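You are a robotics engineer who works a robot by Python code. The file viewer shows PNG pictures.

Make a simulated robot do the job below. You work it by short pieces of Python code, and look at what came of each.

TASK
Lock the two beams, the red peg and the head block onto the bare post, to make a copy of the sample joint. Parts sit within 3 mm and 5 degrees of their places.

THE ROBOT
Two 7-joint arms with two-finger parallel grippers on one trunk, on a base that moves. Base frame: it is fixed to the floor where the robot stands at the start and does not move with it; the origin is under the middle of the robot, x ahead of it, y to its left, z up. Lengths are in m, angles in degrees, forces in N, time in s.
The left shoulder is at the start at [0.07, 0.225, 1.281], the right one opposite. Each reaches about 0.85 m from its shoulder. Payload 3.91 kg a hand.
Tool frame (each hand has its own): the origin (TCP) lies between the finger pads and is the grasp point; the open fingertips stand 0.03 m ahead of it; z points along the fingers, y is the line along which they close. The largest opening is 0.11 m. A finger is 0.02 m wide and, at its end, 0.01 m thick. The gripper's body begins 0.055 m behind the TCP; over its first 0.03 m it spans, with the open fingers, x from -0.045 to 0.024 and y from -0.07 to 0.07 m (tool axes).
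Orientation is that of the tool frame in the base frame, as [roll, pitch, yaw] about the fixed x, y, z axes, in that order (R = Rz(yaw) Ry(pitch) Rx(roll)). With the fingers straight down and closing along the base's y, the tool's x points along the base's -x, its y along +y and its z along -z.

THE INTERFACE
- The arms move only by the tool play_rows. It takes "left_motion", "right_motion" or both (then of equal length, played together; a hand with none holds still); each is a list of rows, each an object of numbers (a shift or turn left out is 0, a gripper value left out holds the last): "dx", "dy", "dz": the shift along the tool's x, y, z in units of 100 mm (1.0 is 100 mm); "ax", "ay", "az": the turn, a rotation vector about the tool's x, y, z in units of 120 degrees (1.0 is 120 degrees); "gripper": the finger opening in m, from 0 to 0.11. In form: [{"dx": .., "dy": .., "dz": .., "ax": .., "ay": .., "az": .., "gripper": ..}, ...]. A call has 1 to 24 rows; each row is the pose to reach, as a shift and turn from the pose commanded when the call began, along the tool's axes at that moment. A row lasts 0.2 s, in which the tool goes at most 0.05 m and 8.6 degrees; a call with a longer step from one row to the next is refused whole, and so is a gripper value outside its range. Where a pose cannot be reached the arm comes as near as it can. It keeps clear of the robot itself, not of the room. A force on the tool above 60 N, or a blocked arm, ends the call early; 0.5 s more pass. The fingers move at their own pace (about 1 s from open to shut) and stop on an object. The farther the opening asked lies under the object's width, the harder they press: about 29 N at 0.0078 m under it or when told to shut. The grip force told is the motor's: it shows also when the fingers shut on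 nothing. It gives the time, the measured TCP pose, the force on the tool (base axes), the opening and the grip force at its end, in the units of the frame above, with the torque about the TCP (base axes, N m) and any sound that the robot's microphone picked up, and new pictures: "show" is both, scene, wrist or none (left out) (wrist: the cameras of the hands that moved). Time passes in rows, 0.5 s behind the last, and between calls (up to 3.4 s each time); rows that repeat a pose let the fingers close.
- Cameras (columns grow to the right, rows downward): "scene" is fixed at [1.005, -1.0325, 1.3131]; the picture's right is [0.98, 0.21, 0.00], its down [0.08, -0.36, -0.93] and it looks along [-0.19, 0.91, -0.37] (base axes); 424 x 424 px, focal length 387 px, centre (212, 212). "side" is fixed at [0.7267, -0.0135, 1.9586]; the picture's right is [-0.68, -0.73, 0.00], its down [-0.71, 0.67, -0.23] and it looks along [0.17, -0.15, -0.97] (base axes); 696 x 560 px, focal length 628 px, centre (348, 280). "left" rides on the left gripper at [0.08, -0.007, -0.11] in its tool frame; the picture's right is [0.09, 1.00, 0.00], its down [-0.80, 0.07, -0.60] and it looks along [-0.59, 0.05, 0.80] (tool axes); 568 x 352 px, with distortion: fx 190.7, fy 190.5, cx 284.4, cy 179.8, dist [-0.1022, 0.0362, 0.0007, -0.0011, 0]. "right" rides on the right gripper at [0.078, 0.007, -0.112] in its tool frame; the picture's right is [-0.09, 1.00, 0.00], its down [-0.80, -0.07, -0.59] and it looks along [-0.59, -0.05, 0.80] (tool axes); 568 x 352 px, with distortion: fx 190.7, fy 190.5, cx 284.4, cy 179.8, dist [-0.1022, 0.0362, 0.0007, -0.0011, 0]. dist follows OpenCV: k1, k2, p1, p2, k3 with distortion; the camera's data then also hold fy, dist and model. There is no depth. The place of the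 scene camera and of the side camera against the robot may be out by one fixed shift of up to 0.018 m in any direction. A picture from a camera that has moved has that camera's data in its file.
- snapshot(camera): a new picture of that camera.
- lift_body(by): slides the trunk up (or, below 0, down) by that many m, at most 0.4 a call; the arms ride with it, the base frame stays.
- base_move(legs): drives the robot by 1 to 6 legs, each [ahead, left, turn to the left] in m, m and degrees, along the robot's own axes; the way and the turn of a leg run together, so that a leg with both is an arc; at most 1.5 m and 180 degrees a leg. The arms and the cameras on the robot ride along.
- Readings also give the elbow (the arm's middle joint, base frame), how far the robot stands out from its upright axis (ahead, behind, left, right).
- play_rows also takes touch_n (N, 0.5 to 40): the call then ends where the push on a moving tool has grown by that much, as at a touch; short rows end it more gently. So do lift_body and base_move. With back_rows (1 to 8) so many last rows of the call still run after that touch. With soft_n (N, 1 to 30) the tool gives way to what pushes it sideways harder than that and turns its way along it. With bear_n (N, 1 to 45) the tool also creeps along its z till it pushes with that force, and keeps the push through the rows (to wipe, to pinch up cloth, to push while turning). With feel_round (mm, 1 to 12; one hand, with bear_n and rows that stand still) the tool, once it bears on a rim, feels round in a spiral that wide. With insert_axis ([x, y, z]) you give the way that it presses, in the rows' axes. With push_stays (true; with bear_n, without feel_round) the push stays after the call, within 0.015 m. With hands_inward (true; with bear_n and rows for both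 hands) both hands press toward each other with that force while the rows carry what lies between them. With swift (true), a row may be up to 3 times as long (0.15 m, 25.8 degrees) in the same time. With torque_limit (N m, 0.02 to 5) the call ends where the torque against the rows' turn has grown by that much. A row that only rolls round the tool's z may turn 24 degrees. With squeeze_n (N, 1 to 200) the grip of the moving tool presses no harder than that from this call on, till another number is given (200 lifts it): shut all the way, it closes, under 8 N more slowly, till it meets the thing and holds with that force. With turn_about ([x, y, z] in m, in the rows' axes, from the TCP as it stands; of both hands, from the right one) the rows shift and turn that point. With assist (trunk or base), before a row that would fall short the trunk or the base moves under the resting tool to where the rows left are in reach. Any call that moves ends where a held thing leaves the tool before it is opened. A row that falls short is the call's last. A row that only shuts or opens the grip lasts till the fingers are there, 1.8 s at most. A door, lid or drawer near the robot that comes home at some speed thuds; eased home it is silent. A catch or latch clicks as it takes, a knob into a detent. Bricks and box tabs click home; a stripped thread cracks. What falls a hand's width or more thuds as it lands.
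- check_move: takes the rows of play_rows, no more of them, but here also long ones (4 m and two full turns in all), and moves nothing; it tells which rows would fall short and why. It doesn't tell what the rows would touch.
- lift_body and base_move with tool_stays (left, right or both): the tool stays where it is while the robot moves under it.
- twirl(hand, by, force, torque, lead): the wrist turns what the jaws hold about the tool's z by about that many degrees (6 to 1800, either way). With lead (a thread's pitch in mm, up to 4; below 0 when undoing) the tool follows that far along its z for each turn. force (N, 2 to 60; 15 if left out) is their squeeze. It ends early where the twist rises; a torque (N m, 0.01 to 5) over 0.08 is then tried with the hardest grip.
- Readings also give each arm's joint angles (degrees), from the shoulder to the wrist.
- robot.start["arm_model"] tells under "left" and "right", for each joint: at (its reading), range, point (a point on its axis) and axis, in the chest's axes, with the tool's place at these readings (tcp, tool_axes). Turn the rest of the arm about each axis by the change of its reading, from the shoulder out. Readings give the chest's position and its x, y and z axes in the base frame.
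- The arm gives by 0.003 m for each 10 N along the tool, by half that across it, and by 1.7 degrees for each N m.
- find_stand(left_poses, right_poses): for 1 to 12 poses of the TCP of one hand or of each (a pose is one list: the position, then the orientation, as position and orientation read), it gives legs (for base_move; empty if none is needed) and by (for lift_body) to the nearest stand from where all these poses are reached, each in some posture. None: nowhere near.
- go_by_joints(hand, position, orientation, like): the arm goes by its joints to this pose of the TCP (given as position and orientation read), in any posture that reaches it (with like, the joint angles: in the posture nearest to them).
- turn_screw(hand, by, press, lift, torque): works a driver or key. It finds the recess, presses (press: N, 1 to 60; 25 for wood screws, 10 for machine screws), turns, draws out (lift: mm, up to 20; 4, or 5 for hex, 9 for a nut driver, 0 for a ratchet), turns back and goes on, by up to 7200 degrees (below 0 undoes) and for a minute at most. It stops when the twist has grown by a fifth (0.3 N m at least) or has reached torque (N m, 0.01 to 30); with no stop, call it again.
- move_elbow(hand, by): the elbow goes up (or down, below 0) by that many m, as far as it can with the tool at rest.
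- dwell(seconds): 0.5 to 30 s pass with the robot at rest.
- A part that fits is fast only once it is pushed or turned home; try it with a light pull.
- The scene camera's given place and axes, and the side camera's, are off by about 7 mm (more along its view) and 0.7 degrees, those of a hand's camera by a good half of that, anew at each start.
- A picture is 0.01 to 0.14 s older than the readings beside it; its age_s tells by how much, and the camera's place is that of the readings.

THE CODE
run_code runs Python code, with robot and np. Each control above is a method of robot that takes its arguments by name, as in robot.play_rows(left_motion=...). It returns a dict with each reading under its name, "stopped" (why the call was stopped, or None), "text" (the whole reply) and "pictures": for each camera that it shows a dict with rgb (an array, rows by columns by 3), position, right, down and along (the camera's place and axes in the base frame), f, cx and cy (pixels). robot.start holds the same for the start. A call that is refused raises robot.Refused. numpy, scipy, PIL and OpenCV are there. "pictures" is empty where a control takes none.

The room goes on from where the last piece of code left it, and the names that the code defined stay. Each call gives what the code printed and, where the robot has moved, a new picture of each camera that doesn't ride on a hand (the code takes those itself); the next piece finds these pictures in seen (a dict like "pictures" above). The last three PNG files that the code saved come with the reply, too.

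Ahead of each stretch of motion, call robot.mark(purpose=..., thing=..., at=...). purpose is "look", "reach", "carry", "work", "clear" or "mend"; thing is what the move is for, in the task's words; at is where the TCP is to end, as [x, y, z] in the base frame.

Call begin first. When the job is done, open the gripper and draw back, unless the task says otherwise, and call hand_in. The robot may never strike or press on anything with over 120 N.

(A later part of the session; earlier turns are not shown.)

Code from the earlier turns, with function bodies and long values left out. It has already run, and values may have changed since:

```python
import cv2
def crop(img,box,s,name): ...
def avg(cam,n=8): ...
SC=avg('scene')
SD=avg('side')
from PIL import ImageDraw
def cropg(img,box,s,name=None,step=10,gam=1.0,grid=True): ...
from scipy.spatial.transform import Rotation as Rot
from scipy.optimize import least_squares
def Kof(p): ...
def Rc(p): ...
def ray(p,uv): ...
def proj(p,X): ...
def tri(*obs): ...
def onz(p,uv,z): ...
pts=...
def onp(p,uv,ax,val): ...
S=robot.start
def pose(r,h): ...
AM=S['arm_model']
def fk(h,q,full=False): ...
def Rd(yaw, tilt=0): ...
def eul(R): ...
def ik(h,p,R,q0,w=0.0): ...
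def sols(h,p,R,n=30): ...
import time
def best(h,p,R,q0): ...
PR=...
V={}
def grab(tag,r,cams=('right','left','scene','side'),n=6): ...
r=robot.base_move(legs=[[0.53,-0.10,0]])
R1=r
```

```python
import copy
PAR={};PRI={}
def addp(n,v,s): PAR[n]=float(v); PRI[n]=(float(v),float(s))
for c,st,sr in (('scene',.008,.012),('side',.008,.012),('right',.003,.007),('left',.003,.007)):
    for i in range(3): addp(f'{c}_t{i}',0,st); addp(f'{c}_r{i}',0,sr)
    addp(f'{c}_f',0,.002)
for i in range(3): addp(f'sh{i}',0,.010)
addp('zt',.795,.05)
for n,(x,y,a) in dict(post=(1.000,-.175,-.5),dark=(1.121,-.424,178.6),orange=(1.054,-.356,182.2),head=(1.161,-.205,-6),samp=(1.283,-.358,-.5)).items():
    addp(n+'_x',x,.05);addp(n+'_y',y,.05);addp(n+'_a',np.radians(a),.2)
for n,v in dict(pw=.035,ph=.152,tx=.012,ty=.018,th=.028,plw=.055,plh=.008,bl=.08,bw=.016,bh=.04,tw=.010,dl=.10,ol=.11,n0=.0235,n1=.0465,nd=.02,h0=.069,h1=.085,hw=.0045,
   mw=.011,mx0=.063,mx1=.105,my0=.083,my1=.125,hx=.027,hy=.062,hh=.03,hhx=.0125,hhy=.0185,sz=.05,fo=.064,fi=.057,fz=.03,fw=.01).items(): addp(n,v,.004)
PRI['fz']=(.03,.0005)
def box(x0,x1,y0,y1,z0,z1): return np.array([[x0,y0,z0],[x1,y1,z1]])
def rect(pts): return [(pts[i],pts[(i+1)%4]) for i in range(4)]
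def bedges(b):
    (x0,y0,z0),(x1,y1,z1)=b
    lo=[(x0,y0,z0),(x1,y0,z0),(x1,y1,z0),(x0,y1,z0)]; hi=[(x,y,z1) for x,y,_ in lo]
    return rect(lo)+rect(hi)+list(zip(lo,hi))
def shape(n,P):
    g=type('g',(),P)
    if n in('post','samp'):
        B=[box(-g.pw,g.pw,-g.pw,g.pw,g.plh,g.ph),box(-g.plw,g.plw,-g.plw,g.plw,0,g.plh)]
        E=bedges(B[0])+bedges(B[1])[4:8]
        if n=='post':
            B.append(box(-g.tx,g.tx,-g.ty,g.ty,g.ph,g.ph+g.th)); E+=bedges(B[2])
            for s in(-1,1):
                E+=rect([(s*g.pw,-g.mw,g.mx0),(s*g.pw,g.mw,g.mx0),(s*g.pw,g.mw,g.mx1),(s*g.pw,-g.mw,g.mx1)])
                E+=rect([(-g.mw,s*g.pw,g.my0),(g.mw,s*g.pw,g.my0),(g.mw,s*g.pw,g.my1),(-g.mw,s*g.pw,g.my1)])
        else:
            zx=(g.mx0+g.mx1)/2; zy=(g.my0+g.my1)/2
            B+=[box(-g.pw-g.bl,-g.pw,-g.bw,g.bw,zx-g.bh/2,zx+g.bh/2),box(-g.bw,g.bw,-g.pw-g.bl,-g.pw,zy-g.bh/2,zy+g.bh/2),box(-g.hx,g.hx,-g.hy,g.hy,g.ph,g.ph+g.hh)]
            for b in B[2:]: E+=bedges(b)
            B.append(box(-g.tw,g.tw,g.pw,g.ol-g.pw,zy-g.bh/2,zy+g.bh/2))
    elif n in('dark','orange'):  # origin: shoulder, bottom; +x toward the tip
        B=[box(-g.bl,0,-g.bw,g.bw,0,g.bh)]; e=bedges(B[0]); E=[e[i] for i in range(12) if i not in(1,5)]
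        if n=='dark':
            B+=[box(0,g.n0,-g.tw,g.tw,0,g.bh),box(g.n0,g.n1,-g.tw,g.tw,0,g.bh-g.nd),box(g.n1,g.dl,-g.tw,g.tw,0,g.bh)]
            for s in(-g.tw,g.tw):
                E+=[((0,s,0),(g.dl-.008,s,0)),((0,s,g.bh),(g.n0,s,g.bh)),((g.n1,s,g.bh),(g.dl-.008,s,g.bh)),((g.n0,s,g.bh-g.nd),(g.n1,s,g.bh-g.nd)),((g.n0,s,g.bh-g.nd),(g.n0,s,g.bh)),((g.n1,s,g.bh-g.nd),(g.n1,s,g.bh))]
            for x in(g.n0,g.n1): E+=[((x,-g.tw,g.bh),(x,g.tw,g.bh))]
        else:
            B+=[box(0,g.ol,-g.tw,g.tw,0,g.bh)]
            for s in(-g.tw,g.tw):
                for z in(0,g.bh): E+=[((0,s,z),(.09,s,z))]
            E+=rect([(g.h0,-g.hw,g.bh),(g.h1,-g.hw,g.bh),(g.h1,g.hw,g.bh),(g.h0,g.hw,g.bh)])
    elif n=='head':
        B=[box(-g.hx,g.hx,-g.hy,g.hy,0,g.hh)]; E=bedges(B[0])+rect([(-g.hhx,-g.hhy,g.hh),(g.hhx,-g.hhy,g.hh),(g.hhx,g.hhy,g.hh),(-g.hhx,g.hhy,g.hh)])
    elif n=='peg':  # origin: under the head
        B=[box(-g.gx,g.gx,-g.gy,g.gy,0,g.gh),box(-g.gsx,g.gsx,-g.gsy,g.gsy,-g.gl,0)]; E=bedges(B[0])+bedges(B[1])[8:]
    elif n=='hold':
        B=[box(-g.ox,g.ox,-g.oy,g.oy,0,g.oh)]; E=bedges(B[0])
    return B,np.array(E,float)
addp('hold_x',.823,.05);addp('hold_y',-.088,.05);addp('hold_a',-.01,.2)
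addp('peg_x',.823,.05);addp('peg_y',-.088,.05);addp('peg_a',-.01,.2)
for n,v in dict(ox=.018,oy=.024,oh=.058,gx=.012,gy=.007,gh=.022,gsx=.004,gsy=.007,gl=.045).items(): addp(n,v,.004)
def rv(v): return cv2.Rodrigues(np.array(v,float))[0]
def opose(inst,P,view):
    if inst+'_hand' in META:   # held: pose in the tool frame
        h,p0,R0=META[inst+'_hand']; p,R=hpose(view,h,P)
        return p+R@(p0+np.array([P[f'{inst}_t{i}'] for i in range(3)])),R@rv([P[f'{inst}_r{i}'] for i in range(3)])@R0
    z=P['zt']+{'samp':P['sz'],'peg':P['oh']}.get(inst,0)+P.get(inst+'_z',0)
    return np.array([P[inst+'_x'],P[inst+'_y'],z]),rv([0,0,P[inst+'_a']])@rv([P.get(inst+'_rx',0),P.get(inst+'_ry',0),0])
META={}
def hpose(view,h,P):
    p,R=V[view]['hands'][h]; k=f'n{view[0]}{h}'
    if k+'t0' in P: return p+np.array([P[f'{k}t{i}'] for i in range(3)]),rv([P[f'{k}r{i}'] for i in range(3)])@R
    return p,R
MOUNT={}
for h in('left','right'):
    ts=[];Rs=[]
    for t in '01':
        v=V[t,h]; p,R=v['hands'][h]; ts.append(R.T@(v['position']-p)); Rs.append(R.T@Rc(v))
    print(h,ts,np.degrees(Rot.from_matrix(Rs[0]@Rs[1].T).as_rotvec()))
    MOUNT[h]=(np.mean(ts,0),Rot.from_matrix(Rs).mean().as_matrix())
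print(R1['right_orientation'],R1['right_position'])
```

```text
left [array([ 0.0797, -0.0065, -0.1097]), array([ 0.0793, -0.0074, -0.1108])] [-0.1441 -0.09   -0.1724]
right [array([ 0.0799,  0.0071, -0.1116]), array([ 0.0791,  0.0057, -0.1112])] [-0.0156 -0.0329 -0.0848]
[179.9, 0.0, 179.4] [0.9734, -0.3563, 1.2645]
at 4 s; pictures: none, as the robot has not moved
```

```python
def camof(view,P):
    v=V[view]; c=v['cam']; t=np.array([P[f'{c}_t{i}'] for i in range(3)]); dR=rv([P[f'{c}_r{i}'] for i in range(3)])
    if c in('scene','side'):
        pos=v['position']+t+np.array([P[f'sh{i}'] for i in range(3)]); R=Rot.from_matrix(Rc(v)).as_matrix()@dR
    else:
        p,Rh=hpose(view,c,P); pos=p+Rh@(MOUNT[c][0]+t); R=Rh@MOUNT[c][1]@dR
    o=dict(position=pos,right=R[:,0],down=R[:,1],along=R[:,2],f=v['f']*(1+P[c+'_f']),cx=v['cx'],cy=v['cy'])
    if 'dist' in v: o['dist']=v['dist']; o['fy']=v['fy']*(1+P[c+'_f'])
    return o
def addnoise(tag):
    for h in('left','right'):
        for i in range(3):
            if f'n{tag}{h}t{i}' not in PAR: addp(f'n{tag}{h}t{i}',0,.0006); addp(f'n{tag}{h}r{i}',0,.0018)
def kind(inst): return inst.rstrip('0123456789')
def gboxes(w):
    m=.003
    return [box(-.026-m,.026+m,-.07,.07,-.10,-.055+m),box(-.047,0,-.035,.035,-.1,-.055),box(-.01-m,.01+m,w/2-.001,w/2+.016+m,-.06,.03+m),box(-.01-m,.01+m,-w/2-.016-m,-w/2+.001,-.06,.03+m),box(-.045,.045,-.045,.045,-.24,-.1)]
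def hit(o,X,b,p,R,eps=.0004):
    ol=R.T@(o-p); d=(X-p)@R-ol; d=np.where(np.abs(d)<1e-9,1e-9,d)
    t0=(b[0]+eps-ol)/d; t1=(b[1]-eps-ol)/d
    tn=np.minimum(t0,t1).max(1); tf=np.maximum(t0,t1).min(1)
    return (tn<tf)&(tf>0)&(tn<1)
from scipy.ndimage import map_coordinates
VO={}  # view -> instances
MASK={}
def samples(view,P):
    cam=camof(view,P); v=V[view]; occ=[]; out=[]
    for inst in VO[view]:
        p,R=opose(inst,P,view); occ+=[(b,p,R) for b in shape(kind(inst),P)[0]]
    for h in('left','right'):
        p,R=hpose(view,h,P); occ+=[(b,p,R) for b in gboxes(v['grip'][h])]
        if h!=v['cam']: occ.append((box(.03,.105,-.025,.025,-.145,-.103),p,R))
    H,W=v['rgb'].shape[:2]
    for inst in VO[view]:
        p,R=opose(inst,P,view); E=shape(kind(inst),P)[1]@R.T+p
        for i,(a,b) in enumerate(E):
            c=(np.array([a,b])-cam['position'])@Rc(cam)
            if (c[:,2]<.02).any() or (np.abs(c[:,:2]/c[:,2:]).min(0)>2).any(): continue
            uv=proj(cam,np.array([a,b])); L=np.linalg.norm(uv[1]-uv[0])
            if L<4.5 or L>600: continue
            n=int(np.clip((L-4)/3,1,10)); t=(2+(L-4)*(np.arange(n)+.5)/n)/L
            X=a+np.outer(t,b-a); u=proj(cam,X); tg=proj(cam,X+1e-3*(b-a))-u; tg/=np.linalg.norm(tg,axis=1)[:,None]
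            ok=(u[:,0]>4)&(u[:,0]<W-4)&(u[:,1]>4)&(u[:,1]<H-4)
            for bb,pp,RR in occ: ok&=~hit(cam['position'],X,bb,pp,RR)
            for poly in MASK.get(view,[]):
                ok&=np.array([cv2.pointPolygonTest(np.array(poly,np.float32),(float(x),float(y)),False)<0 for x,y in u])
            for k in np.where(ok)[0]: out.append((inst,i,t[k],u[k],tg[k]))
    return out
def measure(view,P,w=2.0):
    sm=samples(view,P); 
    if not sm: return []
    img=V[view]['rgb'].astype(float); out=[]
    U=np.array([s[3] for s in sm]); TG=np.array([s[4] for s in sm]); ID=np.array([hash((s[0],s[1])) for s in sm])
    ds=np.arange(-w-.75,w+.76,.25)
    for k,(inst,i,t,u,tg) in enumerate(sm):
        nr=np.array([-tg[1],tg[0]]); D=U-u
        if ((ID!=ID[k])&(np.abs(D@nr)<2.8)&(np.abs(D@tg)<4)&(np.abs(TG@tg)>.8)).any(): continue
        pts=u+ds[:,None,None]*nr+np.array([-1,0,1])[None,:,None]*tg-.5
        pr=np.stack([map_coordinates(img[...,c],[pts[...,1],pts[...,0]],order=1,mode='nearest').mean(1) for c in range(3)],1)
        g=np.linalg.norm(pr[6:]-pr[:-6],axis=1); d=ds[3:-3]; j=g.argmax()
        if j<1 or j>len(g)-2 or g[j]<14: continue
        lo=j;hi=j
        while lo>0 and g[lo-1]>.7*g[j]: lo-=1
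        while hi<len(g)-1 and g[hi+1]>.7*g[j]: hi+=1
        if lo==0 or hi==len(g)-1:
            den=g[j-1]-2*g[j]+g[j+1]; off=d[j]+.25*.5*(g[j-1]-g[j+1])/den if den<0 else d[j]
        else:
            ww=g[lo:hi+1]-.7*g[j]; off=(ww*d[lo:hi+1]).sum()/ww.sum()
        out.append((inst,i,t,u+off*nr,nr,min(1,g[j]/45)))
    return out
PT=[]  # (view, fn(P,view)->X, uv, sigma)
def tp(h,fn): return lambda P,view:(lambda pr:pr[0]+pr[1]@np.array(fn(P,V[view]['grip'][h]/2-.055)))(hpose(view,h,P))
def op(inst,fn): return lambda P,view:(lambda pr:pr[0]+pr[1]@np.array(fn(P)))(opose(inst,P,view))
def fp(n): return lambda P,view:np.array([P[n+'0'],P[n+'1'],P[n+'2']])
def fing(h,sx,sy,io='fo'): return tp(h,lambda P,d:(sx*P['fw'],sy*(P[io]+d),P['fz']))
OBS={}; EXTRA=[]
def pack(ms):
    o={}
    for inst in set(m[0] for m in ms):
        q=[m for m in ms if m[0]==inst]; o[inst]=tuple(np.array([m[j] for m in q]) for j in range(1,6))
    return o
def vres(view,P,sh):
    cam=camof(view,P); r=[np.zeros(0)]
    for inst,(i,t,u,nr,w) in OBS.get(view,{}).items():
        if kind(inst) not in sh: sh[kind(inst)]=shape(kind(inst),P)[1]
        p,R=opose(inst,P,view); E=sh[kind(inst)][i]; X=(E[:,0]+t[:,None]*(E[:,1]-E[:,0]))@R.T+p
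        e=((proj(cam,X)-u)*nr).sum(1); e=np.sign(e)*np.sqrt(np.log1p((e/.4)**2))*.4
        r.append(e*w/.6)
    for vw,fn,uv,s in PT:
        if vw==view: r.append((proj(cam,fn(P,view))[0]-uv)/s)
    return np.concatenate(r)
class Spy(dict):
    def __getitem__(s,k): s.used.add(k); return dict.__getitem__(s,k)
    def get(s,k,d=None): s.used.add(k); return dict.get(s,k,d)
DIMS='pw ph tx ty th plw plh bl bw bh tw dl ol n0 n1 nd h0 h1 hw mw mx0 mx1 my0 my1 hx hy hh hhx hhy ox oy oh gx gy gh gsx gsy gl'.split()
def solve(iters=4,free=None):
    global COV,NAMES
    names=list(PAR) if free is None else list(free); views=sorted(set(OBS)|set(p[0] for p in PT))
    dep={}
    for v in views:
        sp=Spy(PAR); sp.used=set(); vres(v,sp,{}); dep[v]=sp.used|set(DIMS)
    for it in range(iters):
        H=np.diag([1/PRI[n][1]**2 for n in names]); g=np.array([(PAR[n]-PRI[n][0])/PRI[n][1]**2 for n in names]); tot=0
        sh0={}; shs={n:{} for n in DIMS}
        for v in views+EXTRA:
            f=(lambda P,s:np.atleast_1d(v(P))) if callable(v) else (lambda P,s:vres(v,P,s))
            r0=f(PAR,sh0); J=np.zeros((len(r0),len(names))); tot+=r0@r0
            for j,n in enumerate(names):
                if callable(v) or n in dep[v]:
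                    x=PAR[n]; PAR[n]=x+1e-6; J[:,j]=(f(PAR,shs[n] if n in shs else sh0)-r0)/1e-6; PAR[n]=x
            H+=J.T@J; g+=J.T@r0
        d=-np.linalg.solve(H,g)
        for j,n in enumerate(names): PAR[n]+=d[j]*(1 if not OBS else .7)
    COV=np.linalg.inv(H); NAMES=names; return tot
def show(*ns): print('  '.join(f"{n}={np.degrees(PAR[n]) if n.endswith('_a') or '_r' in n else 1000*PAR[n]:.2f}({(np.degrees(1) if n.endswith('_a') or '_r' in n else 1000)*np.sqrt(COV[NAMES.index(n),NAMES.index(n)]) if n in NAMES else 0:.2f})" for n in ns))
def pre(s): return [n for n in PAR if n.startswith(s)]
def overlay(view,boxx,s,name,gam=.8):
    im=cropg(V[view]['rgb'],boxx,s,gam=gam,grid=False); d=ImageDraw.Draw(im)
    for inst,i,t,u,tg in samples(view,PAR):
        a=(u-tg*.7-boxx[:2])*s;b=(u+tg*.7-boxx[:2])*s; d.line([tuple(a),tuple(b)],fill=(0,255,255))
    cam=camof(view,PAR)
    for vw,fn,uv,sg in PT:
        if vw==view:
            a=(proj(cam,fn(PAR,view))[0]-boxx[:2])*s; d.ellipse([a[0]-2,a[1]-2,a[0]+2,a[1]+2],fill=(255,0,0))
    im.save(name)
addnoise('0');addnoise('1')
ALL=['post','samp','dark','orange','head','hold','peg']
for v in [('0','scene'),('0','side'),('1','right'),('1','left')]: VO[v]=ALL
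PT+=[(('0','scene'),fing('right',1,-1),(7.5,97),1),(('0','scene'),fing('right',1,1,'fi'),(45.5,92.5),.7),(('0','scene'),fing('left',1,-1),(124.6,98.5),.7),
(('1','scene'),fing('right',1,-1),(269.2,108.8),.4),(('1','scene'),fing('right',-1,-1),(283,109.2),.4),(('1','scene'),fing('right',-1,1,'fi'),(285.7,101.7),.5),
(('1','scene'),fing('left',1,-1),(318,107.6),.4),(('1','scene'),fing('left',-1,-1),(326.7,107.8),.4),(('1','scene'),fing('left',1,1,'fi'),(316,102.6),.5),
(('1','side'),fing('right',-1,1),(374,112.7),.7),(('1','side'),fing('right',1,1),(384,122),1),(('0','side'),fing('right',-1,1),(629.5,490),1)]
FING=[(('1','right'),fing('right',1,-1,'fi'),(209.6,144.3),.8),(('1','right'),fing('right',-1,-1,'fi'),(216.3,165),.8),(('1','right'),fing('right',1,1,'fi'),(352.9,132),.8),(('1','right'),fing('right',-1,1,'fi'),(350.6,154),.8),
(('1','left'),fing('left',1,-1,'fi'),(213,136.3),1),(('1','left'),fing('left',-1,-1,'fi'),(215,157),1),(('1','left'),fing('left',1,1,'fi'),(348.5,146.5),1),(('1','left'),fing('left',-1,1,'fi'),(342,167),1)]
NP=len(PT)
pc=lambda sx,sy:op('post',lambda P:(sx*P['pw'],sy*P['pw'],P['ph']))
bc=lambda n,x,sy:op(n,lambda P:(-x*P['bl'],-sy*P['bw'],P['bh']))
hc=lambda sx,sy:op('head',lambda P:(sx*P['hx'],sy*P['hy'],P['hh']))
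sc_=lambda sy:op('samp',lambda P:(-P['pw']-P['bl'],sy*P['bw'],(P['mx0']+P['mx1']+P['bh'])/2))
fn={'post -x-y':pc(-1,-1),'post +x-y':pc(1,-1),'post +x+y':pc(1,1),'post -x+y':pc(-1,1),'or +x-y':bc('orange',1,-1),'or +x+y':bc('orange',1,1),'or sh -y':bc('orange',0,-1),'or sh +y':bc('orange',0,1),
'dk +x-y':bc('dark',1,-1),'dk +x+y':bc('dark',1,1),'dk sh -y':bc('dark',0,-1),'dk sh +y':bc('dark',0,1),'hd +x+y':hc(1,1),'hd -x+y':hc(-1,1),'hd -x-y':hc(-1,-1),'hd +x-y':hc(1,-1),'s dk -x-y':sc_(-1),'s dk -x+y':sc_(1),'peg':op('peg',lambda P:(0,0,P['gh']))}
for k,f in fn.items(): PT+=[(('0','scene'),f,pts[k][0],.5),(('0','side'),f,pts[k][1],.5)]
for k,uv in {'post -x-y':(357.3,67.6),'post +x-y':(353.3,103),'post +x+y':(385.3,101),'post -x+y':(392,65),'or +x-y':(285.3,132),'or +x+y':(296.6,130.6),'or sh -y':(281.5,104.7),'or sh +y':(293.8,103.3),'dk +x-y':(265,153.8),'hd +x-y':(318.6,142),'hd -x-y':(320.8,124.5),'hd -x+y':(362,125.6)}.items(): PT.append((('1','right'),fn[k],uv,.5))
for k,uv in {'post -x-y':(158.4,15.3),'post +x-y':(169,64.3),'post +x+y':(206.6,66.8),'post -x+y':(202,20),'or +x-y':(140,100.7),'or sh -y':(127.2,65.8),'hd +x-y':(182,118.5),'hd -x-y':(180.7,98.3),'hd -x+y':(227.8,105.7),'hd +x+y':(227,125.6)}.items(): PT.append((('1','left'),fn[k],uv,.5))
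print(solve(5))
def report():
    for c in('scene','side','right','left'): show(*pre(c+'_'))
    show(*pre('sh'),'zt','sz','fo','fi','fz','fw')
    for n in ALL: show(*pre(n+'_'))
    show(*DIMS)
report()
for vw,f,uv,s in PT[:NP]+FING: print(vw,(proj(camof(vw,PAR),f(PAR,vw))[0]-uv).round(1),end='; ')
```

```text
25.254744587458546
scene_t0=-4.89(5.11)  scene_r0=0.41(0.13)  scene_t1=7.02(5.64)  scene_r1=0.50(0.11)  scene_t2=-8.07(5.15)  scene_r2=0.01(0.11)  scene_f=0.57(1.94)
side_t0=2.91(5.19)  side_r0=-0.09(0.20)  side_t1=-1.03(5.86)  side_r1=0.07(0.23)  side_t2=4.73(5.23)  side_r2=-0.01(0.13)  side_f=-0.35(1.96)
right_t0=-8.22(1.96)  right_r0=-0.59(0.23)  right_t1=0.84(2.28)  right_r1=-0.14(0.24)  right_t2=4.59(1.96)  right_r2=0.42(0.24)  right_f=1.48(1.94)
left_t0=-1.09(1.75)  left_r0=0.27(0.24)  left_t1=0.13(2.12)  left_r1=-0.01(0.24)  left_t2=-0.20(2.06)  left_r2=0.02(0.25)  left_f=0.08(1.96)
sh0=-3.09(5.06)  sh1=9.36(5.22)  sh2=-5.22(5.10)  zt=798.86(2.77)  sz=47.34(2.47)  fo=65.26(1.87)  fi=57.84(2.63)  fz=29.87(0.49)  fw=9.83(0.29)
post_x=992.75(0.83)  post_y=-173.12(1.83)  post_a=-0.91(0.30)
samp_x=1274.37(1.56)  samp_y=-357.35(3.67)  samp_a=-0.85(1.58)
dark_x=1112.20(1.25)  dark_y=-420.96(1.96)  dark_a=178.54(0.52)
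orange_x=1045.62(1.07)  orange_y=-352.84(1.92)  orange_a=182.02(0.46)
head_x=1151.92(1.25)  head_y=-202.65(2.11)  head_a=-6.35(0.29)
hold_x=823.00(50.00)  hold_y=-88.00(50.00)  hold_a=-0.57(11.46)
peg_x=814.26(1.11)  peg_y=-85.33(2.15)  peg_a=-0.57(11.46)
pw=34.87(0.20)  ph=150.83(2.18)  tx=12.00(4.00)  ty=18.00(4.00)  th=28.00(4.00)  plw=55.00(4.00)  plh=8.00(4.00)  bl=79.48(0.51)  bw=15.96(0.24)  bh=41.40(2.18)  tw=10.00(4.00)  dl=100.00(4.00)  ol=110.00(4.00)  n0=23.50(4.00)  n1=46.50(4.00)  nd=20.00(4.00)  h0=69.00(4.00)  h1=85.00(4.00)  hw=4.50(4.00)  mw=11.00(4.00)  mx0=61.67(3.68)  mx1=103.67(3.68)  my0=83.00(4.00)  my1=125.00(4.00)  hx=27.14(0.32)  hy=62.08(0.38)  hh=30.82(2.17)  hhx=12.50(4.00)  hhy=18.50(4.00)  ox=18.00(4.00)  oy=24.00(4.00)  oh=58.31(3.09)  gx=12.00(4.00)  gy=7.00(4.00)  gh=22.31(3.09)  gsx=4.00(4.00)  gsy=7.00(4.00)  gl=45.00(4.00)
('0', 'scene') [ 1.  -0.2]; ('0', 'scene') [-0.3 -0.2]; ('0', 'scene') [0.2 0.4]; ('1', 'scene') [0.1 0.2]; ('1', 'scene') [-0.3  0.1]; ('1', 'scene') [-0.  -0.3]; ('1', 'scene') [0.1 0. ]; ('1', 'scene') [0.1 0. ]; ('1', 'scene') [ 0.  -0.2]; ('1', 'side') [-0.6 -0.6]; ('1', 'side') [0.1 0.7]; ('0', 'side') [ 0.1 -0.3]; ('1', 'right') [ 0.5 -0.1]; ('1', 'right') [ 1.1 -0.1]; ('1', 'right') [ 4.2 -0.9]; ('1', 'right') [ 3.7 -0.5]; ('1', 'left') [0.6 4.3]; ('1', 'left') [1.4 4.5]; ('1', 'left') [5.6 5.1]; ('1', 'left') [5.7 4.1];
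at 4 s; pictures: none, as the robot has not moved
```

```python
PT0=PT[NP:]; PT=PT[:NP]+FING+PT0
PAR['hold_x']=PAR['peg_x'];PAR['hold_y']=PAR['peg_y']
solve(3)
t0=time.time()
def refit(ws=(2.5,1.5),views=None,free=None,it=4):
    for w in ws:
        for v in (views or VO): OBS[v]=pack(measure(v,PAR,w))
        c=solve(it,free)
    print('cost',round(c,1),{v:sum(len(x[0]) for x in OBS[v].values()) for v in OBS})
refit((2.5,))
PT=PT[:NP+len(FING)]
refit((1.75,1.25))
print(time.time()-t0);report()
for vw,f,uv,s in PT: print(vw,(proj(camof(vw,PAR),f(PAR,vw))[0]-uv).round(1),end='; ')
overlay(('0','scene'),(195,195,424,380),6,'a.png');overlay(('0','side'),(225,0,425,380),4,'b.png');overlay(('1','right'),(240,40,400,210),7,'c.png')
```

```text
cost 177.5 {('0', 'scene'): 317, ('0', 'side'): 463, ('1', 'right'): 170, ('1', 'left'): 312}
cost 96.8 {('0', 'scene'): 316, ('0', 'side'): 482, ('1', 'right'): 172, ('1', 'left'): 300}
4.965026617050171
scene_t0=-5.04(5.06)  scene_r0=0.48(0.10)  scene_t1=7.07(5.22)  scene_r1=0.54(0.10)  scene_t2=-9.03(5.07)  scene_r2=-0.02(0.08)  scene_f=0.64(1.88)
side_t0=2.90(5.07)  side_r0=-0.26(0.10)  side_t1=-2.14(5.19)  side_r1=-0.13(0.09)  side_t2=5.67(5.13)  side_r2=0.01(0.10)  side_f=-0.26(1.89)
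right_t0=-8.71(0.70)  right_r0=-0.53(0.14)  right_t1=2.59(0.64)  right_r1=-0.11(0.16)  right_t2=5.64(1.08)  right_r2=0.40(0.14)  right_f=1.91(1.90)
left_t0=-3.82(0.71)  left_r0=0.52(0.14)  left_t1=2.84(0.62)  left_r1=0.15(0.15)  left_t2=-3.82(1.03)  left_r2=0.15(0.13)  left_f=-0.67(1.84)
sh0=-3.35(5.00)  sh1=7.70(5.03)  sh2=-5.24(5.06)  zt=798.82(1.35)  sz=50.44(0.66)  fo=65.96(1.11)  fi=56.21(0.40)  fz=29.93(0.49)  fw=9.79(0.20)
post_x=993.20(0.64)  post_y=-171.16(0.73)  post_a=-0.85(0.26)
samp_x=1276.53(1.01)  samp_y=-355.08(0.97)  samp_a=-0.84(0.18)
dark_x=1112.67(1.01)  dark_y=-419.33(0.93)  dark_a=178.84(0.18)
orange_x=1045.67(0.90)  orange_y=-351.00(0.84)  orange_a=182.13(0.19)
head_x=1153.52(0.88)  head_y=-200.25(0.90)  head_a=-6.71(0.33)
hold_x=824.00(4.09)  hold_y=-85.74(3.13)  hold_a=1.31(3.69)
peg_x=815.85(4.32)  peg_y=-83.48(4.15)  peg_a=-3.41(7.52)
pw=35.03(0.10)  ph=149.31(0.61)  tx=11.47(0.26)  ty=17.51(0.44)  th=26.24(0.90)  plw=56.39(0.27)  plh=8.97(0.60)  bl=80.32(0.37)  bw=15.93(0.12)  bh=38.95(0.26)  tw=10.25(0.14)  dl=100.00(4.00)  ol=110.00(4.00)  n0=23.63(0.89)  n1=45.58(0.90)  nd=15.65(0.67)  h0=69.00(4.00)  h1=85.00(4.00)  hw=4.26(0.81)  mw=10.37(0.46)  mx0=57.95(2.50)  mx1=100.41(2.46)  my0=83.73(1.42)  my1=124.08(1.53)  hx=27.12(0.16)  hy=61.81(0.32)  hh=28.80(0.39)  hhx=12.23(0.33)  hhy=18.45(0.48)  ox=17.94(3.98)  oy=22.17(2.99)  oh=56.47(1.06)  gx=12.12(3.98)  gy=6.98(3.99)  gh=22.04(3.99)  gsx=4.00(4.00)  gsy=7.00(4.00)  gl=45.00(4.00)
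('0', 'scene') [ 1.1 -0.3]; ('0', 'scene') [-0.4 -0.3]; ('0', 'scene') [0.3 0.5]; ('1', 'scene') [0.2 0.1]; ('1', 'scene') [-0.3  0.1]; ('1', 'scene') [-0.  -0.2]; ('1', 'scene') [-0.  0.]; ('1', 'scene') [-0.   0.1]; ('1', 'scene') [-0. -0.]; ('1', 'side') [-0.5 -0.6]; ('1', 'side') [0.1 0.7]; ('0', 'side') [ 0.  -0.1]; ('1', 'right') [-0.3  0.1]; ('1', 'right') [0.3 0.1]; ('1', 'right') [ 0.3 -0.4]; ('1', 'right') [-0.  0.]; ('1', 'left') [-0.3  0.3]; ('1', 'left') [0.4 0.5]; ('1', 'left') [-0.4  0.6]; ('1', 'left') [ 0.2 -0.4];
at 4 s; pictures: a.png, b.png, c.png
```

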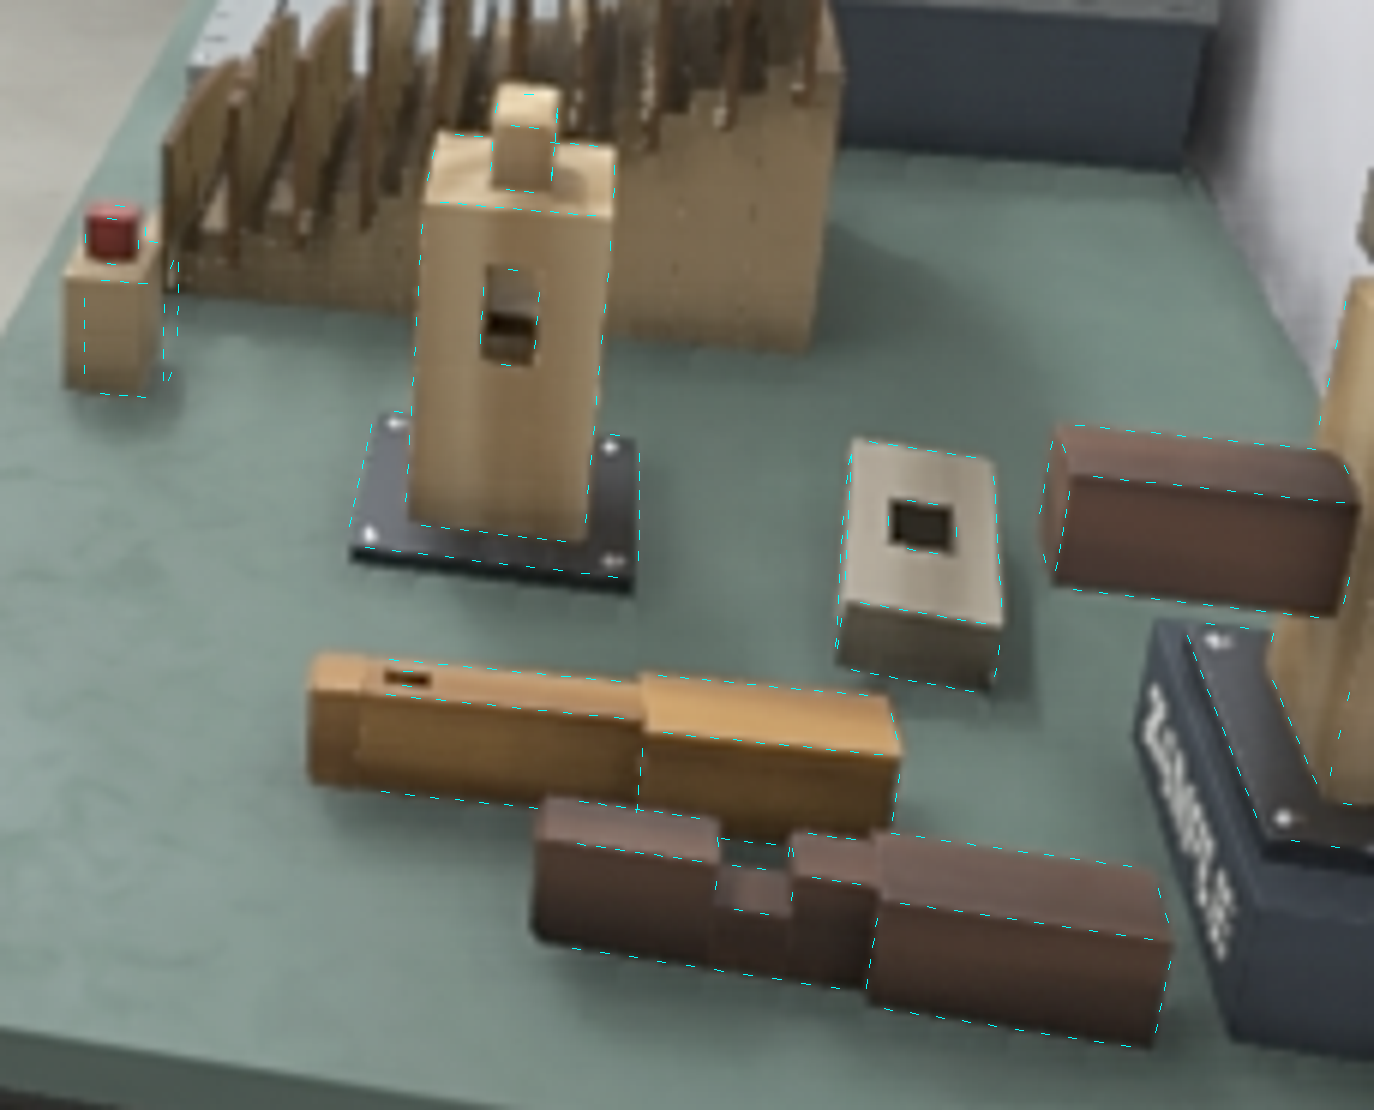

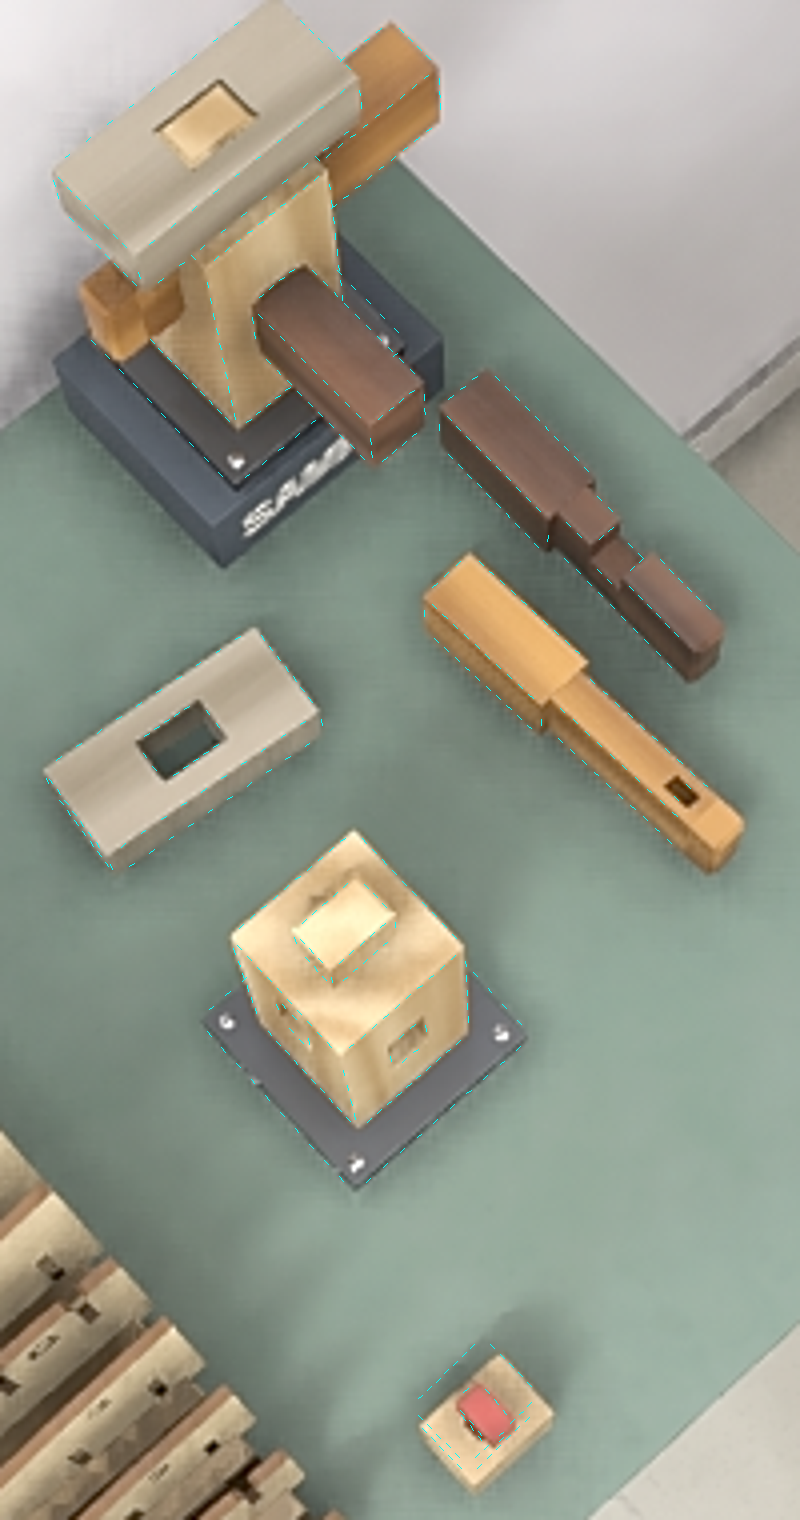

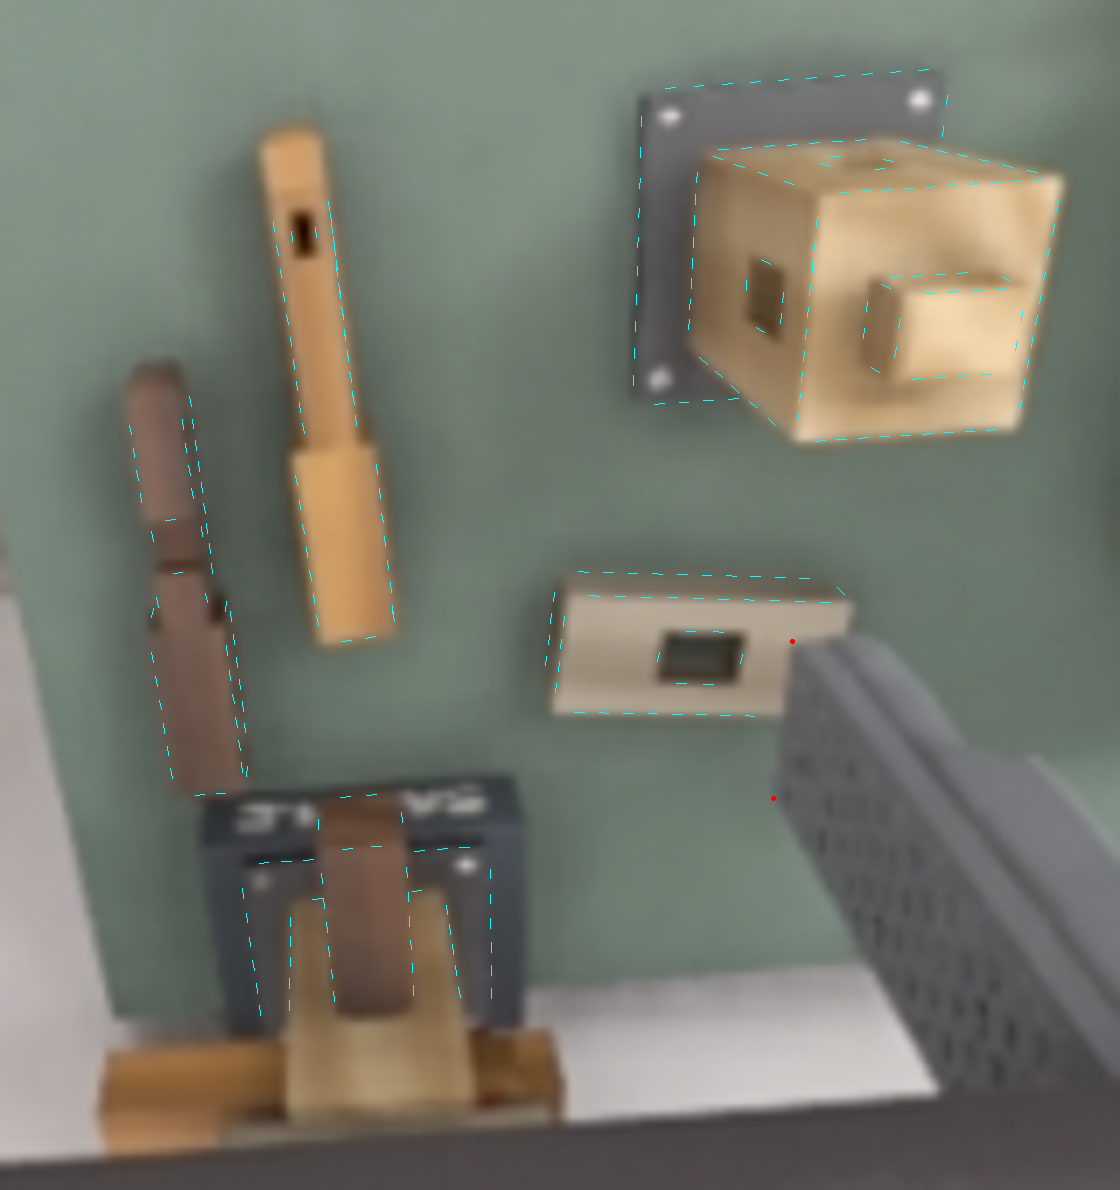

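```python
for n in('hold','peg'):
    addp(n+'_x',.8165,.01);addp(n+'_y',-.083,.01);addp(n+'_a',-.015,.05)
addp('oy',.024,.003);addp('nd',.0165,.003);addp('mx0',.0595,.003);addp('mx1',.1005,.003)
refit((1.75,1.25)); report()
def rows_to(p0,R0,poses,grips=None):
    out=[]
    for k,(p,R) in enumerate(poses):
        d=R0.T@(np.array(p)-p0)*10; a=np.degrees(Rot.from_matrix(R0.T@R).as_rotvec())/120
        row=dict(dx=float(d[0]),dy=float(d[1]),dz=float(d[2]),ax=float(a[0]),ay=float(a[1]),az=float(a[2]))
        if grips is not None and grips[k] is not None: row['gripper']=float(grips[k])
        out.append(row)
    return out
p0,R0=pose(R1,'right')
seq=[([1.10,-.42,1.0],Rd(179)),([1.129,-.4197,.838],Rd(179)),([1.09,-.42,.93],Rd(179)),([.95,-.36,.93],Rd(270)),([.83,-.17,.90],Rd(359)),([.942,-.17,.90],Rd(359))]
print(robot.check_move(right_motion=rows_to(p0,R0,seq))['text'])
```

```text
cost 95.6 {('0', 'scene'): 315, ('0', 'side'): 484, ('1', 'right'): 172, ('1', 'left'): 300}
scene_t0=-5.01(5.06)  scene_r0=0.47(0.10)  scene_t1=7.23(5.22)  scene_r1=0.54(0.10)  scene_t2=-9.03(5.07)  scene_r2=-0.03(0.08)  scene_f=0.61(1.88)
side_t0=2.88(5.07)  side_r0=-0.25(0.10)  side_t1=-2.24(5.19)  side_r1=-0.13(0.09)  side_t2=5.68(5.13)  side_r2=0.01(0.10)  side_f=-0.27(1.89)
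right_t0=-8.70(0.70)  right_r0=-0.53(0.14)  right_t1=2.60(0.64)  right_r1=-0.11(0.16)  right_t2=5.63(1.08)  right_r2=0.40(0.14)  right_f=1.90(1.90)
left_t0=-3.80(0.71)  left_r0=0.52(0.14)  left_t1=2.87(0.62)  left_r1=0.13(0.15)  left_t2=-3.82(1.03)  left_r2=0.14(0.13)  left_f=-0.66(1.84)
sh0=-3.33(5.00)  sh1=7.81(5.03)  sh2=-5.24(5.06)  zt=799.05(1.34)  sz=50.65(0.65)  fo=65.91(1.10)  fi=56.22(0.40)  fz=29.93(0.49)  fw=9.79(0.20)
post_x=993.21(0.64)  post_y=-171.22(0.73)  post_a=-0.86(0.26)
samp_x=1276.43(1.01)  samp_y=-355.10(0.97)  samp_a=-0.83(0.17)
dark_x=1112.66(1.01)  dark_y=-419.35(0.93)  dark_a=178.84(0.18)
orange_x=1045.69(0.90)  orange_y=-351.03(0.84)  orange_a=182.13(0.19)
head_x=1153.49(0.88)  head_y=-200.31(0.90)  head_a=-6.71(0.33)
hold_x=814.91(0.84)  hold_y=-83.68(2.73)  hold_a=-0.84(1.45)
peg_x=816.49(10.00)  peg_y=-83.68(3.86)  peg_a=-0.98(2.75)
pw=35.02(0.10)  ph=149.16(0.60)  tx=11.48(0.26)  ty=17.51(0.44)  th=26.23(0.90)  plw=56.39(0.27)  plh=8.83(0.59)  bl=80.28(0.37)  bw=15.93(0.12)  bh=38.92(0.26)  tw=10.25(0.14)  dl=100.00(4.00)  ol=110.00(4.00)  n0=23.66(0.89)  n1=45.59(0.91)  nd=15.56(0.66)  h0=69.00(4.00)  h1=85.00(4.00)  hw=4.25(0.81)  mw=10.37(0.46)  mx0=58.26(2.08)  mx1=99.55(2.06)  my0=83.56(1.45)  my1=123.91(1.55)  hx=27.12(0.16)  hy=61.80(0.32)  hh=28.74(0.39)  hhx=12.23(0.33)  hhy=18.45(0.48)  ox=17.55(0.62)  oy=24.20(2.60)  oh=56.56(1.68)  gx=12.00(4.00)  gy=7.11(3.72)  gh=22.01(4.00)  gsx=4.00(4.00)  gsy=7.00(4.00)  gl=45.00(4.00)
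right hand would fall short: row 2, 3, 4, 5, 6 (row 2: joint 1, 2 at its end (1 is at the shoulder); short by 0.16 m and 0.0 degrees; another posture of the arm reaches the last pose; with assist the robot looks for a place from which the rows are in reach)
at 4 s; pictures: scene, side
```

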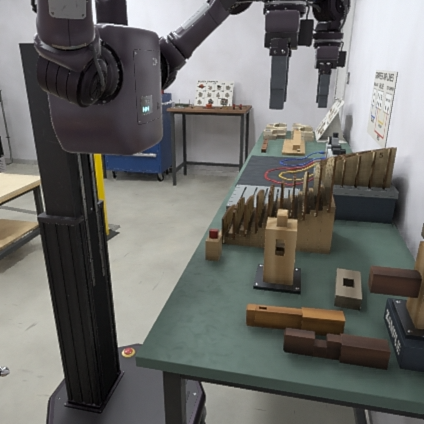

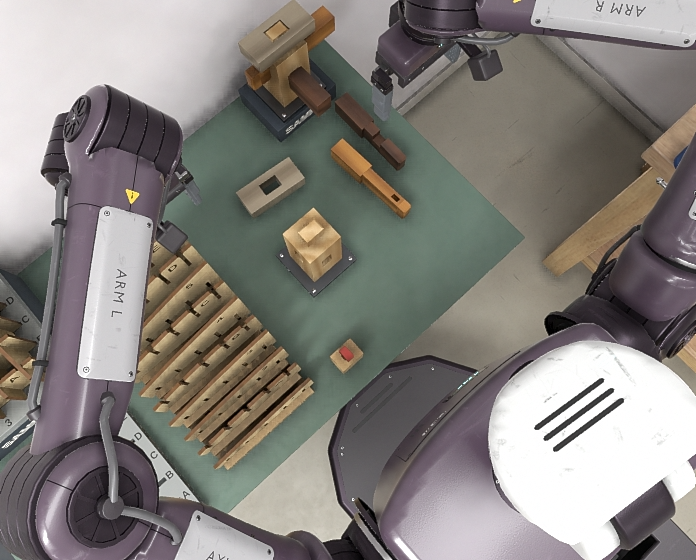

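```python
def chest(r): return np.array(r['chest position']),np.array(r['chest axes']).T
def bestw(h,p,R,q0,r,dz=0):
    c,Rch=chest(r); return best(h,Rch.T@(np.array(p)-c-[0,0,dz]),Rch.T@R,np.array(q0,float))
tgt=[1.07,-.43,1.11]
q,e,m=bestw('right',tgt,Rd(179),[120,30,-120,80,-70,25,130],R1); print(q,e,m)
robot.mark(purpose='reach',thing='dark beam',at=[1.129,-0.42,0.838])
try:
    r=robot.go_by_joints(hand='right',position=tgt,orientation=[float(a) for a in eul(Rd(179))],like=[float(a) for a in q]); print(r['text'])
except robot.Refused as ex: print('refused',ex)
```

```text
[ 127.9428   38.9353 -136.0753   81.6572  -74.6403   31.1495  125.4964] 0.015371037068364042 9.359651385223998
time: 10.7
left_position: [1.0673, 0.0039, 1.2306]
left_orientation: [179.9, -0.1, 179.5]
left_ft_force: [-1.0, 0.0, 0.8]
left_ft_torque: [-0.01, 0.02, -0.01]
left_grip_width: 0.1101
left_grasp_force: 0.0
left_joint angles: [134.8, 13.7, -123.2, 75.8, -83.8, 46.3, 141.5]
left_elbow: [0.8159, 0.1738, 1.4814]
right_position: [1.069, -0.4288, 1.1108]
right_orientation: [179.9, 0.0, 179.0]
right_ft_force: [0.2, -0.5, 1.3]
right_ft_torque: [0.02, -0.02, 0.0]
right_grip_width: 0.1098
right_grasp_force: 0.1
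right_joint angles: [129.1, 39.9, -135.9, 83.8, -74.8, 30.6, 126.5]
right_elbow: [0.7855, -0.5113, 1.4209]
trunk travel left (down, up): [-0.776, 0.164]
robot x, y, heading: [0.5273, -0.1018, -0.5]
stands out: [0.6, 0.265, 0.358, 0.489]
chest position: [0.531, -0.1039, 1.2801]
chest axes: [[0.9999, -0.0109, -0.0046], [0.0109, 0.9999, 0.0009], [0.0046, -0.001, 1.0]]
at 11 s; pictures: scene, side
```

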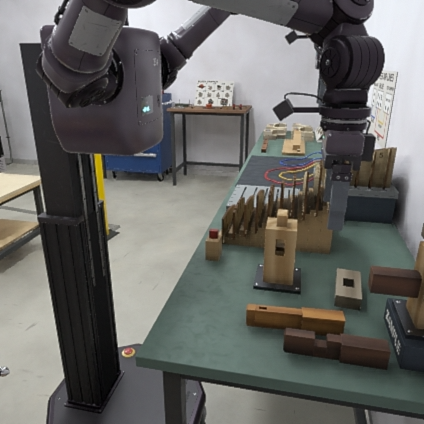

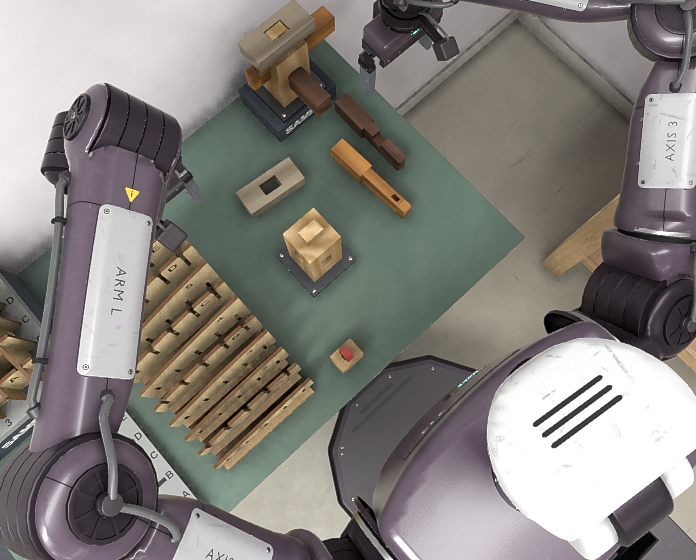

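```python
R2=r; grab('2',r)
CMD={'right':(np.array(tgt),Rd(179))}
for h in('left','right'):
    for t in '012':
        v=V[t,h]; p,R=v['hands'][h]; print(h,t,v['position'],R.T@(v['position']-p),np.degrees(Rot.from_matrix(R.T@Rc(v)@MOUNT[h][1].T).as_rotvec()))
p0,R0=CMD['right']
print(robot.check_move(right_motion=rows_to(p0,R0,seq))['text'])
seq2=seq[1:]+[([.94,-.17,1.0],Rd(359)),([1.08,-.35,.98],Rd(2)),([1.09,-.35,.85],Rd(2,10)),([1.05,-.37,.92],Rd(0,10)),([.99,-.39,.93],Rd(269,10)),([.99,-.255,.93],Rd(269,10)),([.99,-.26,1.03],Rd(269)),([1.153,-.2,.95],Rd(263)),([1.153,-.2,.835],Rd(263)),([1.12,-.2,1.0],Rd(263)),([.993,-.17,1.03],Rd(269))]
print(robot.check_move(right_motion=rows_to(p0,R0,seq2))['text'])
```

```text
left 0 [0.4611 0.1067 1.3403] [ 0.0797 -0.0065 -0.1097] [-0.0721 -0.045  -0.0862]
left 1 [ 0.986  -0.0015  1.3417] [ 0.0793 -0.0074 -0.1108] [0.0721 0.045  0.0862]
left 2 [ 0.9878 -0.0008  1.3414] [ 0.0796 -0.0052 -0.1107] [0.0749 0.0922 0.101 ]
right 0 [ 0.374  -0.2429  1.3752] [ 0.0799  0.0071 -0.1116] [-0.0078 -0.0164 -0.0424]
right 1 [ 0.8944 -0.35    1.3757] [ 0.0791  0.0057 -0.1112] [0.0078 0.0164 0.0424]
right 2 [ 0.9905 -0.4217  1.2218] [ 0.0786  0.0059 -0.111 ] [-0.0446  0.0362  0.068 ]
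every row is in reach
right hand would fall short: row 7, 8, 9, 10 (row 7: joint 5, 7 at its end (1 is at the shoulder); short by 0.096 m and 151.0 degrees; another posture of the arm reaches the last pose; with assist the robot looks for a place from which the rows are in reach)
at 11 s; pictures: scene, side
```

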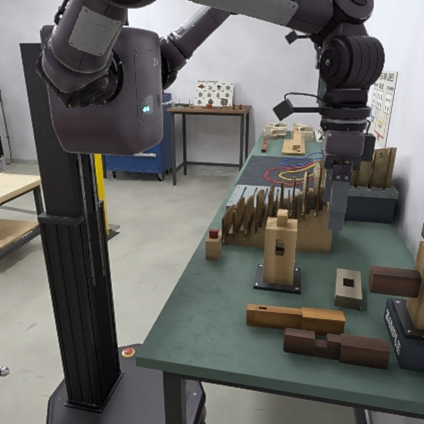

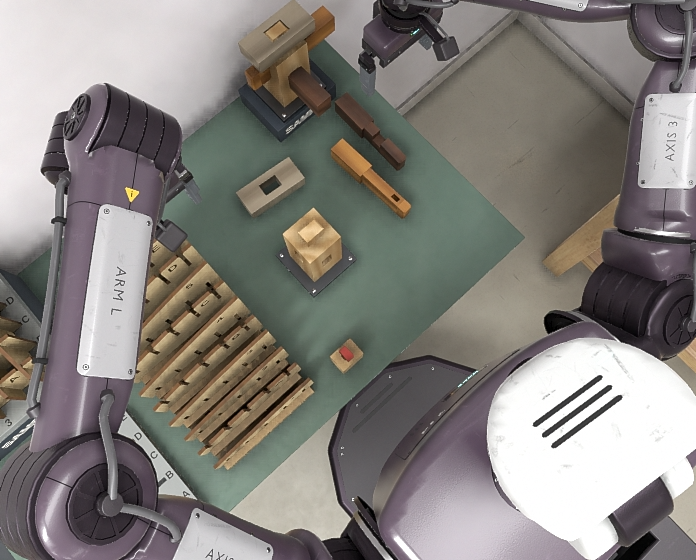

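```python
seq2=seq[1:]+[([.94,-.17,1.0],Rd(358)),([1.08,-.35,.98],Rd(358)),([1.09,-.35,.85],Rd(358,10)),([1.05,-.37,.92],Rd(358,10)),([.99,-.39,.93],Rd(269,10)),([.99,-.255,.93],Rd(269,10)),([.99,-.26,1.03],Rd(269)),([1.153,-.2,.95],Rd(263)),([1.153,-.2,.835],Rd(263)),([1.12,-.2,1.0],Rd(263)),([.993,-.17,1.03],Rd(269))]
print(robot.check_move(right_motion=rows_to(p0,R0,seq2))['text'])
NOM={'right':np.array([.0784,.0066,-.1116]),'left':np.array([.0796,-.0066,-.1104])}
def fuse(tag,hs=('left','right')):
    for h in hs:
        if (tag,h) not in V: continue
        v=V[tag,h]; p,R=v['hands'][h]
        R2_=Rot.from_matrix([R,Rc(v)@MOUNT[h][1].T]).mean().as_matrix(); p2=(p+v['position']-R2_@NOM[h])/2
        for k in V:
            if k[0]==tag: V[k]['hands'][h]=(p2,R2_)
    addnoise(tag)
for t in '012': fuse(t)
VO['2','right']=ALL
refit((2.5,1.5,1.25)); report(); show(*pre('n2r'))
overlay(('2','right'),(220,0,520,210),5,'a.png')
cropg(V['2','scene']['rgb'],(270,85,385,240),8,'b.png',gam=.6)
cropg(V['2','side']['rgb'],(345,10,435,110),9,'c.png',gam=.6)
for c in('scene','side'):
    print(c,[(a,proj(camof(('2',c),PAR),fing('right',*a)(PAR,('2',c)))[0].round(1)) for a in [(1,-1),(-1,-1),(1,1),(-1,1),(1,1,'fi')]])
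```

```text
every row is in reach
cost 115.1 {('0', 'scene'): 321, ('0', 'side'): 483, ('1', 'right'): 170, ('1', 'left'): 299, ('2', 'right'): 248}
scene_t0=-5.27(5.04)  scene_r0=0.49(0.10)  scene_t1=6.67(5.17)  scene_r1=0.58(0.10)  scene_t2=-8.86(5.06)  scene_r2=-0.04(0.07)  scene_f=0.88(1.86)
side_t0=2.84(5.06)  side_r0=-0.20(0.09)  side_t1=-1.71(5.15)  side_r1=-0.11(0.09)  side_t2=5.46(5.12)  side_r2=0.06(0.09)  side_f=-0.04(1.88)
right_t0=-8.95(0.59)  right_r0=-0.56(0.12)  right_t1=2.75(0.53)  right_r1=-0.17(0.13)  right_t2=6.19(0.91)  right_r2=0.35(0.11)  right_f=0.99(1.61)
left_t0=-3.78(0.70)  left_r0=0.49(0.14)  left_t1=2.88(0.61)  left_r1=0.14(0.14)  left_t2=-3.60(1.02)  left_r2=0.15(0.13)  left_f=-0.75(1.84)
sh0=-3.80(5.00)  sh1=7.75(5.02)  sh2=-5.32(5.05)  zt=799.37(1.26)  sz=50.38(0.62)  fo=65.90(1.06)  fi=56.09(0.37)  fz=29.91(0.49)  fw=9.80(0.20)
post_x=993.02(0.56)  post_y=-171.56(0.60)  post_a=-0.86(0.21)
samp_x=1275.99(0.88)  samp_y=-355.78(0.75)  samp_a=-0.94(0.16)
dark_x=1112.58(0.89)  dark_y=-419.91(0.70)  dark_a=178.82(0.17)
orange_x=1045.57(0.76)  orange_y=-351.49(0.63)  orange_a=182.09(0.16)
head_x=1153.24(0.78)  head_y=-201.06(0.75)  head_a=-6.78(0.29)
hold_x=814.95(0.79)  hold_y=-84.07(2.70)  hold_a=-0.87(1.44)
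peg_x=816.49(10.00)  peg_y=-83.74(3.85)  peg_a=-1.15(2.79)
pw=34.97(0.09)  ph=149.06(0.56)  tx=11.48(0.27)  ty=17.77(0.32)  th=27.32(0.47)  plw=56.11(0.24)  plh=9.21(0.57)  bl=80.17(0.35)  bw=15.93(0.12)  bh=38.93(0.26)  tw=10.21(0.12)  dl=100.00(4.00)  ol=110.00(4.00)  n0=23.66(0.79)  n1=45.83(0.78)  nd=15.55(0.66)  h0=69.57(0.92)  h1=85.27(0.89)  hw=4.34(0.41)  mw=10.50(0.18)  mx0=58.51(2.07)  mx1=99.80(2.05)  my0=84.06(0.78)  my1=125.18(0.67)  hx=27.06(0.15)  hy=61.72(0.27)  hh=28.92(0.38)  hhx=12.20(0.27)  hhy=18.38(0.41)  ox=17.60(0.61)  oy=24.15(2.60)  oh=56.34(1.03)  gx=12.01(4.00)  gy=7.12(3.72)  gh=22.07(3.99)  gsx=4.00(4.00)  gsy=7.00(4.00)  gl=45.00(4.00)
n2rightt0=0.04(0.50)  n2rightr0=-1.12(1.52)  n2rightt1=-0.36(0.50)  n2rightr1=0.25(1.49)  n2rightt2=-0.38(0.51)  n2rightr2=0.31(1.49)
scene [((1, -1), array([327.7, 229.1])), ((-1, -1), array([342.2, 230.3])), ((1, 1), array([323.4, 199. ])), ((-1, 1), array([335.2, 199.9])), ((1, 1, 'fi'), array([323.6, 200.9]))]
side [((1, -1), array([431.5,  46.6])), ((-1, -1), array([422.9,  38.4])), ((1, 1), array([369.6,  97.9])), ((-1, 1), array([361. ,  89.3])), ((1, 1, 'fi'), array([374.3,  94. ]))]
at 11 s; pictures: scene, side, a.png, b.png, c.png
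```

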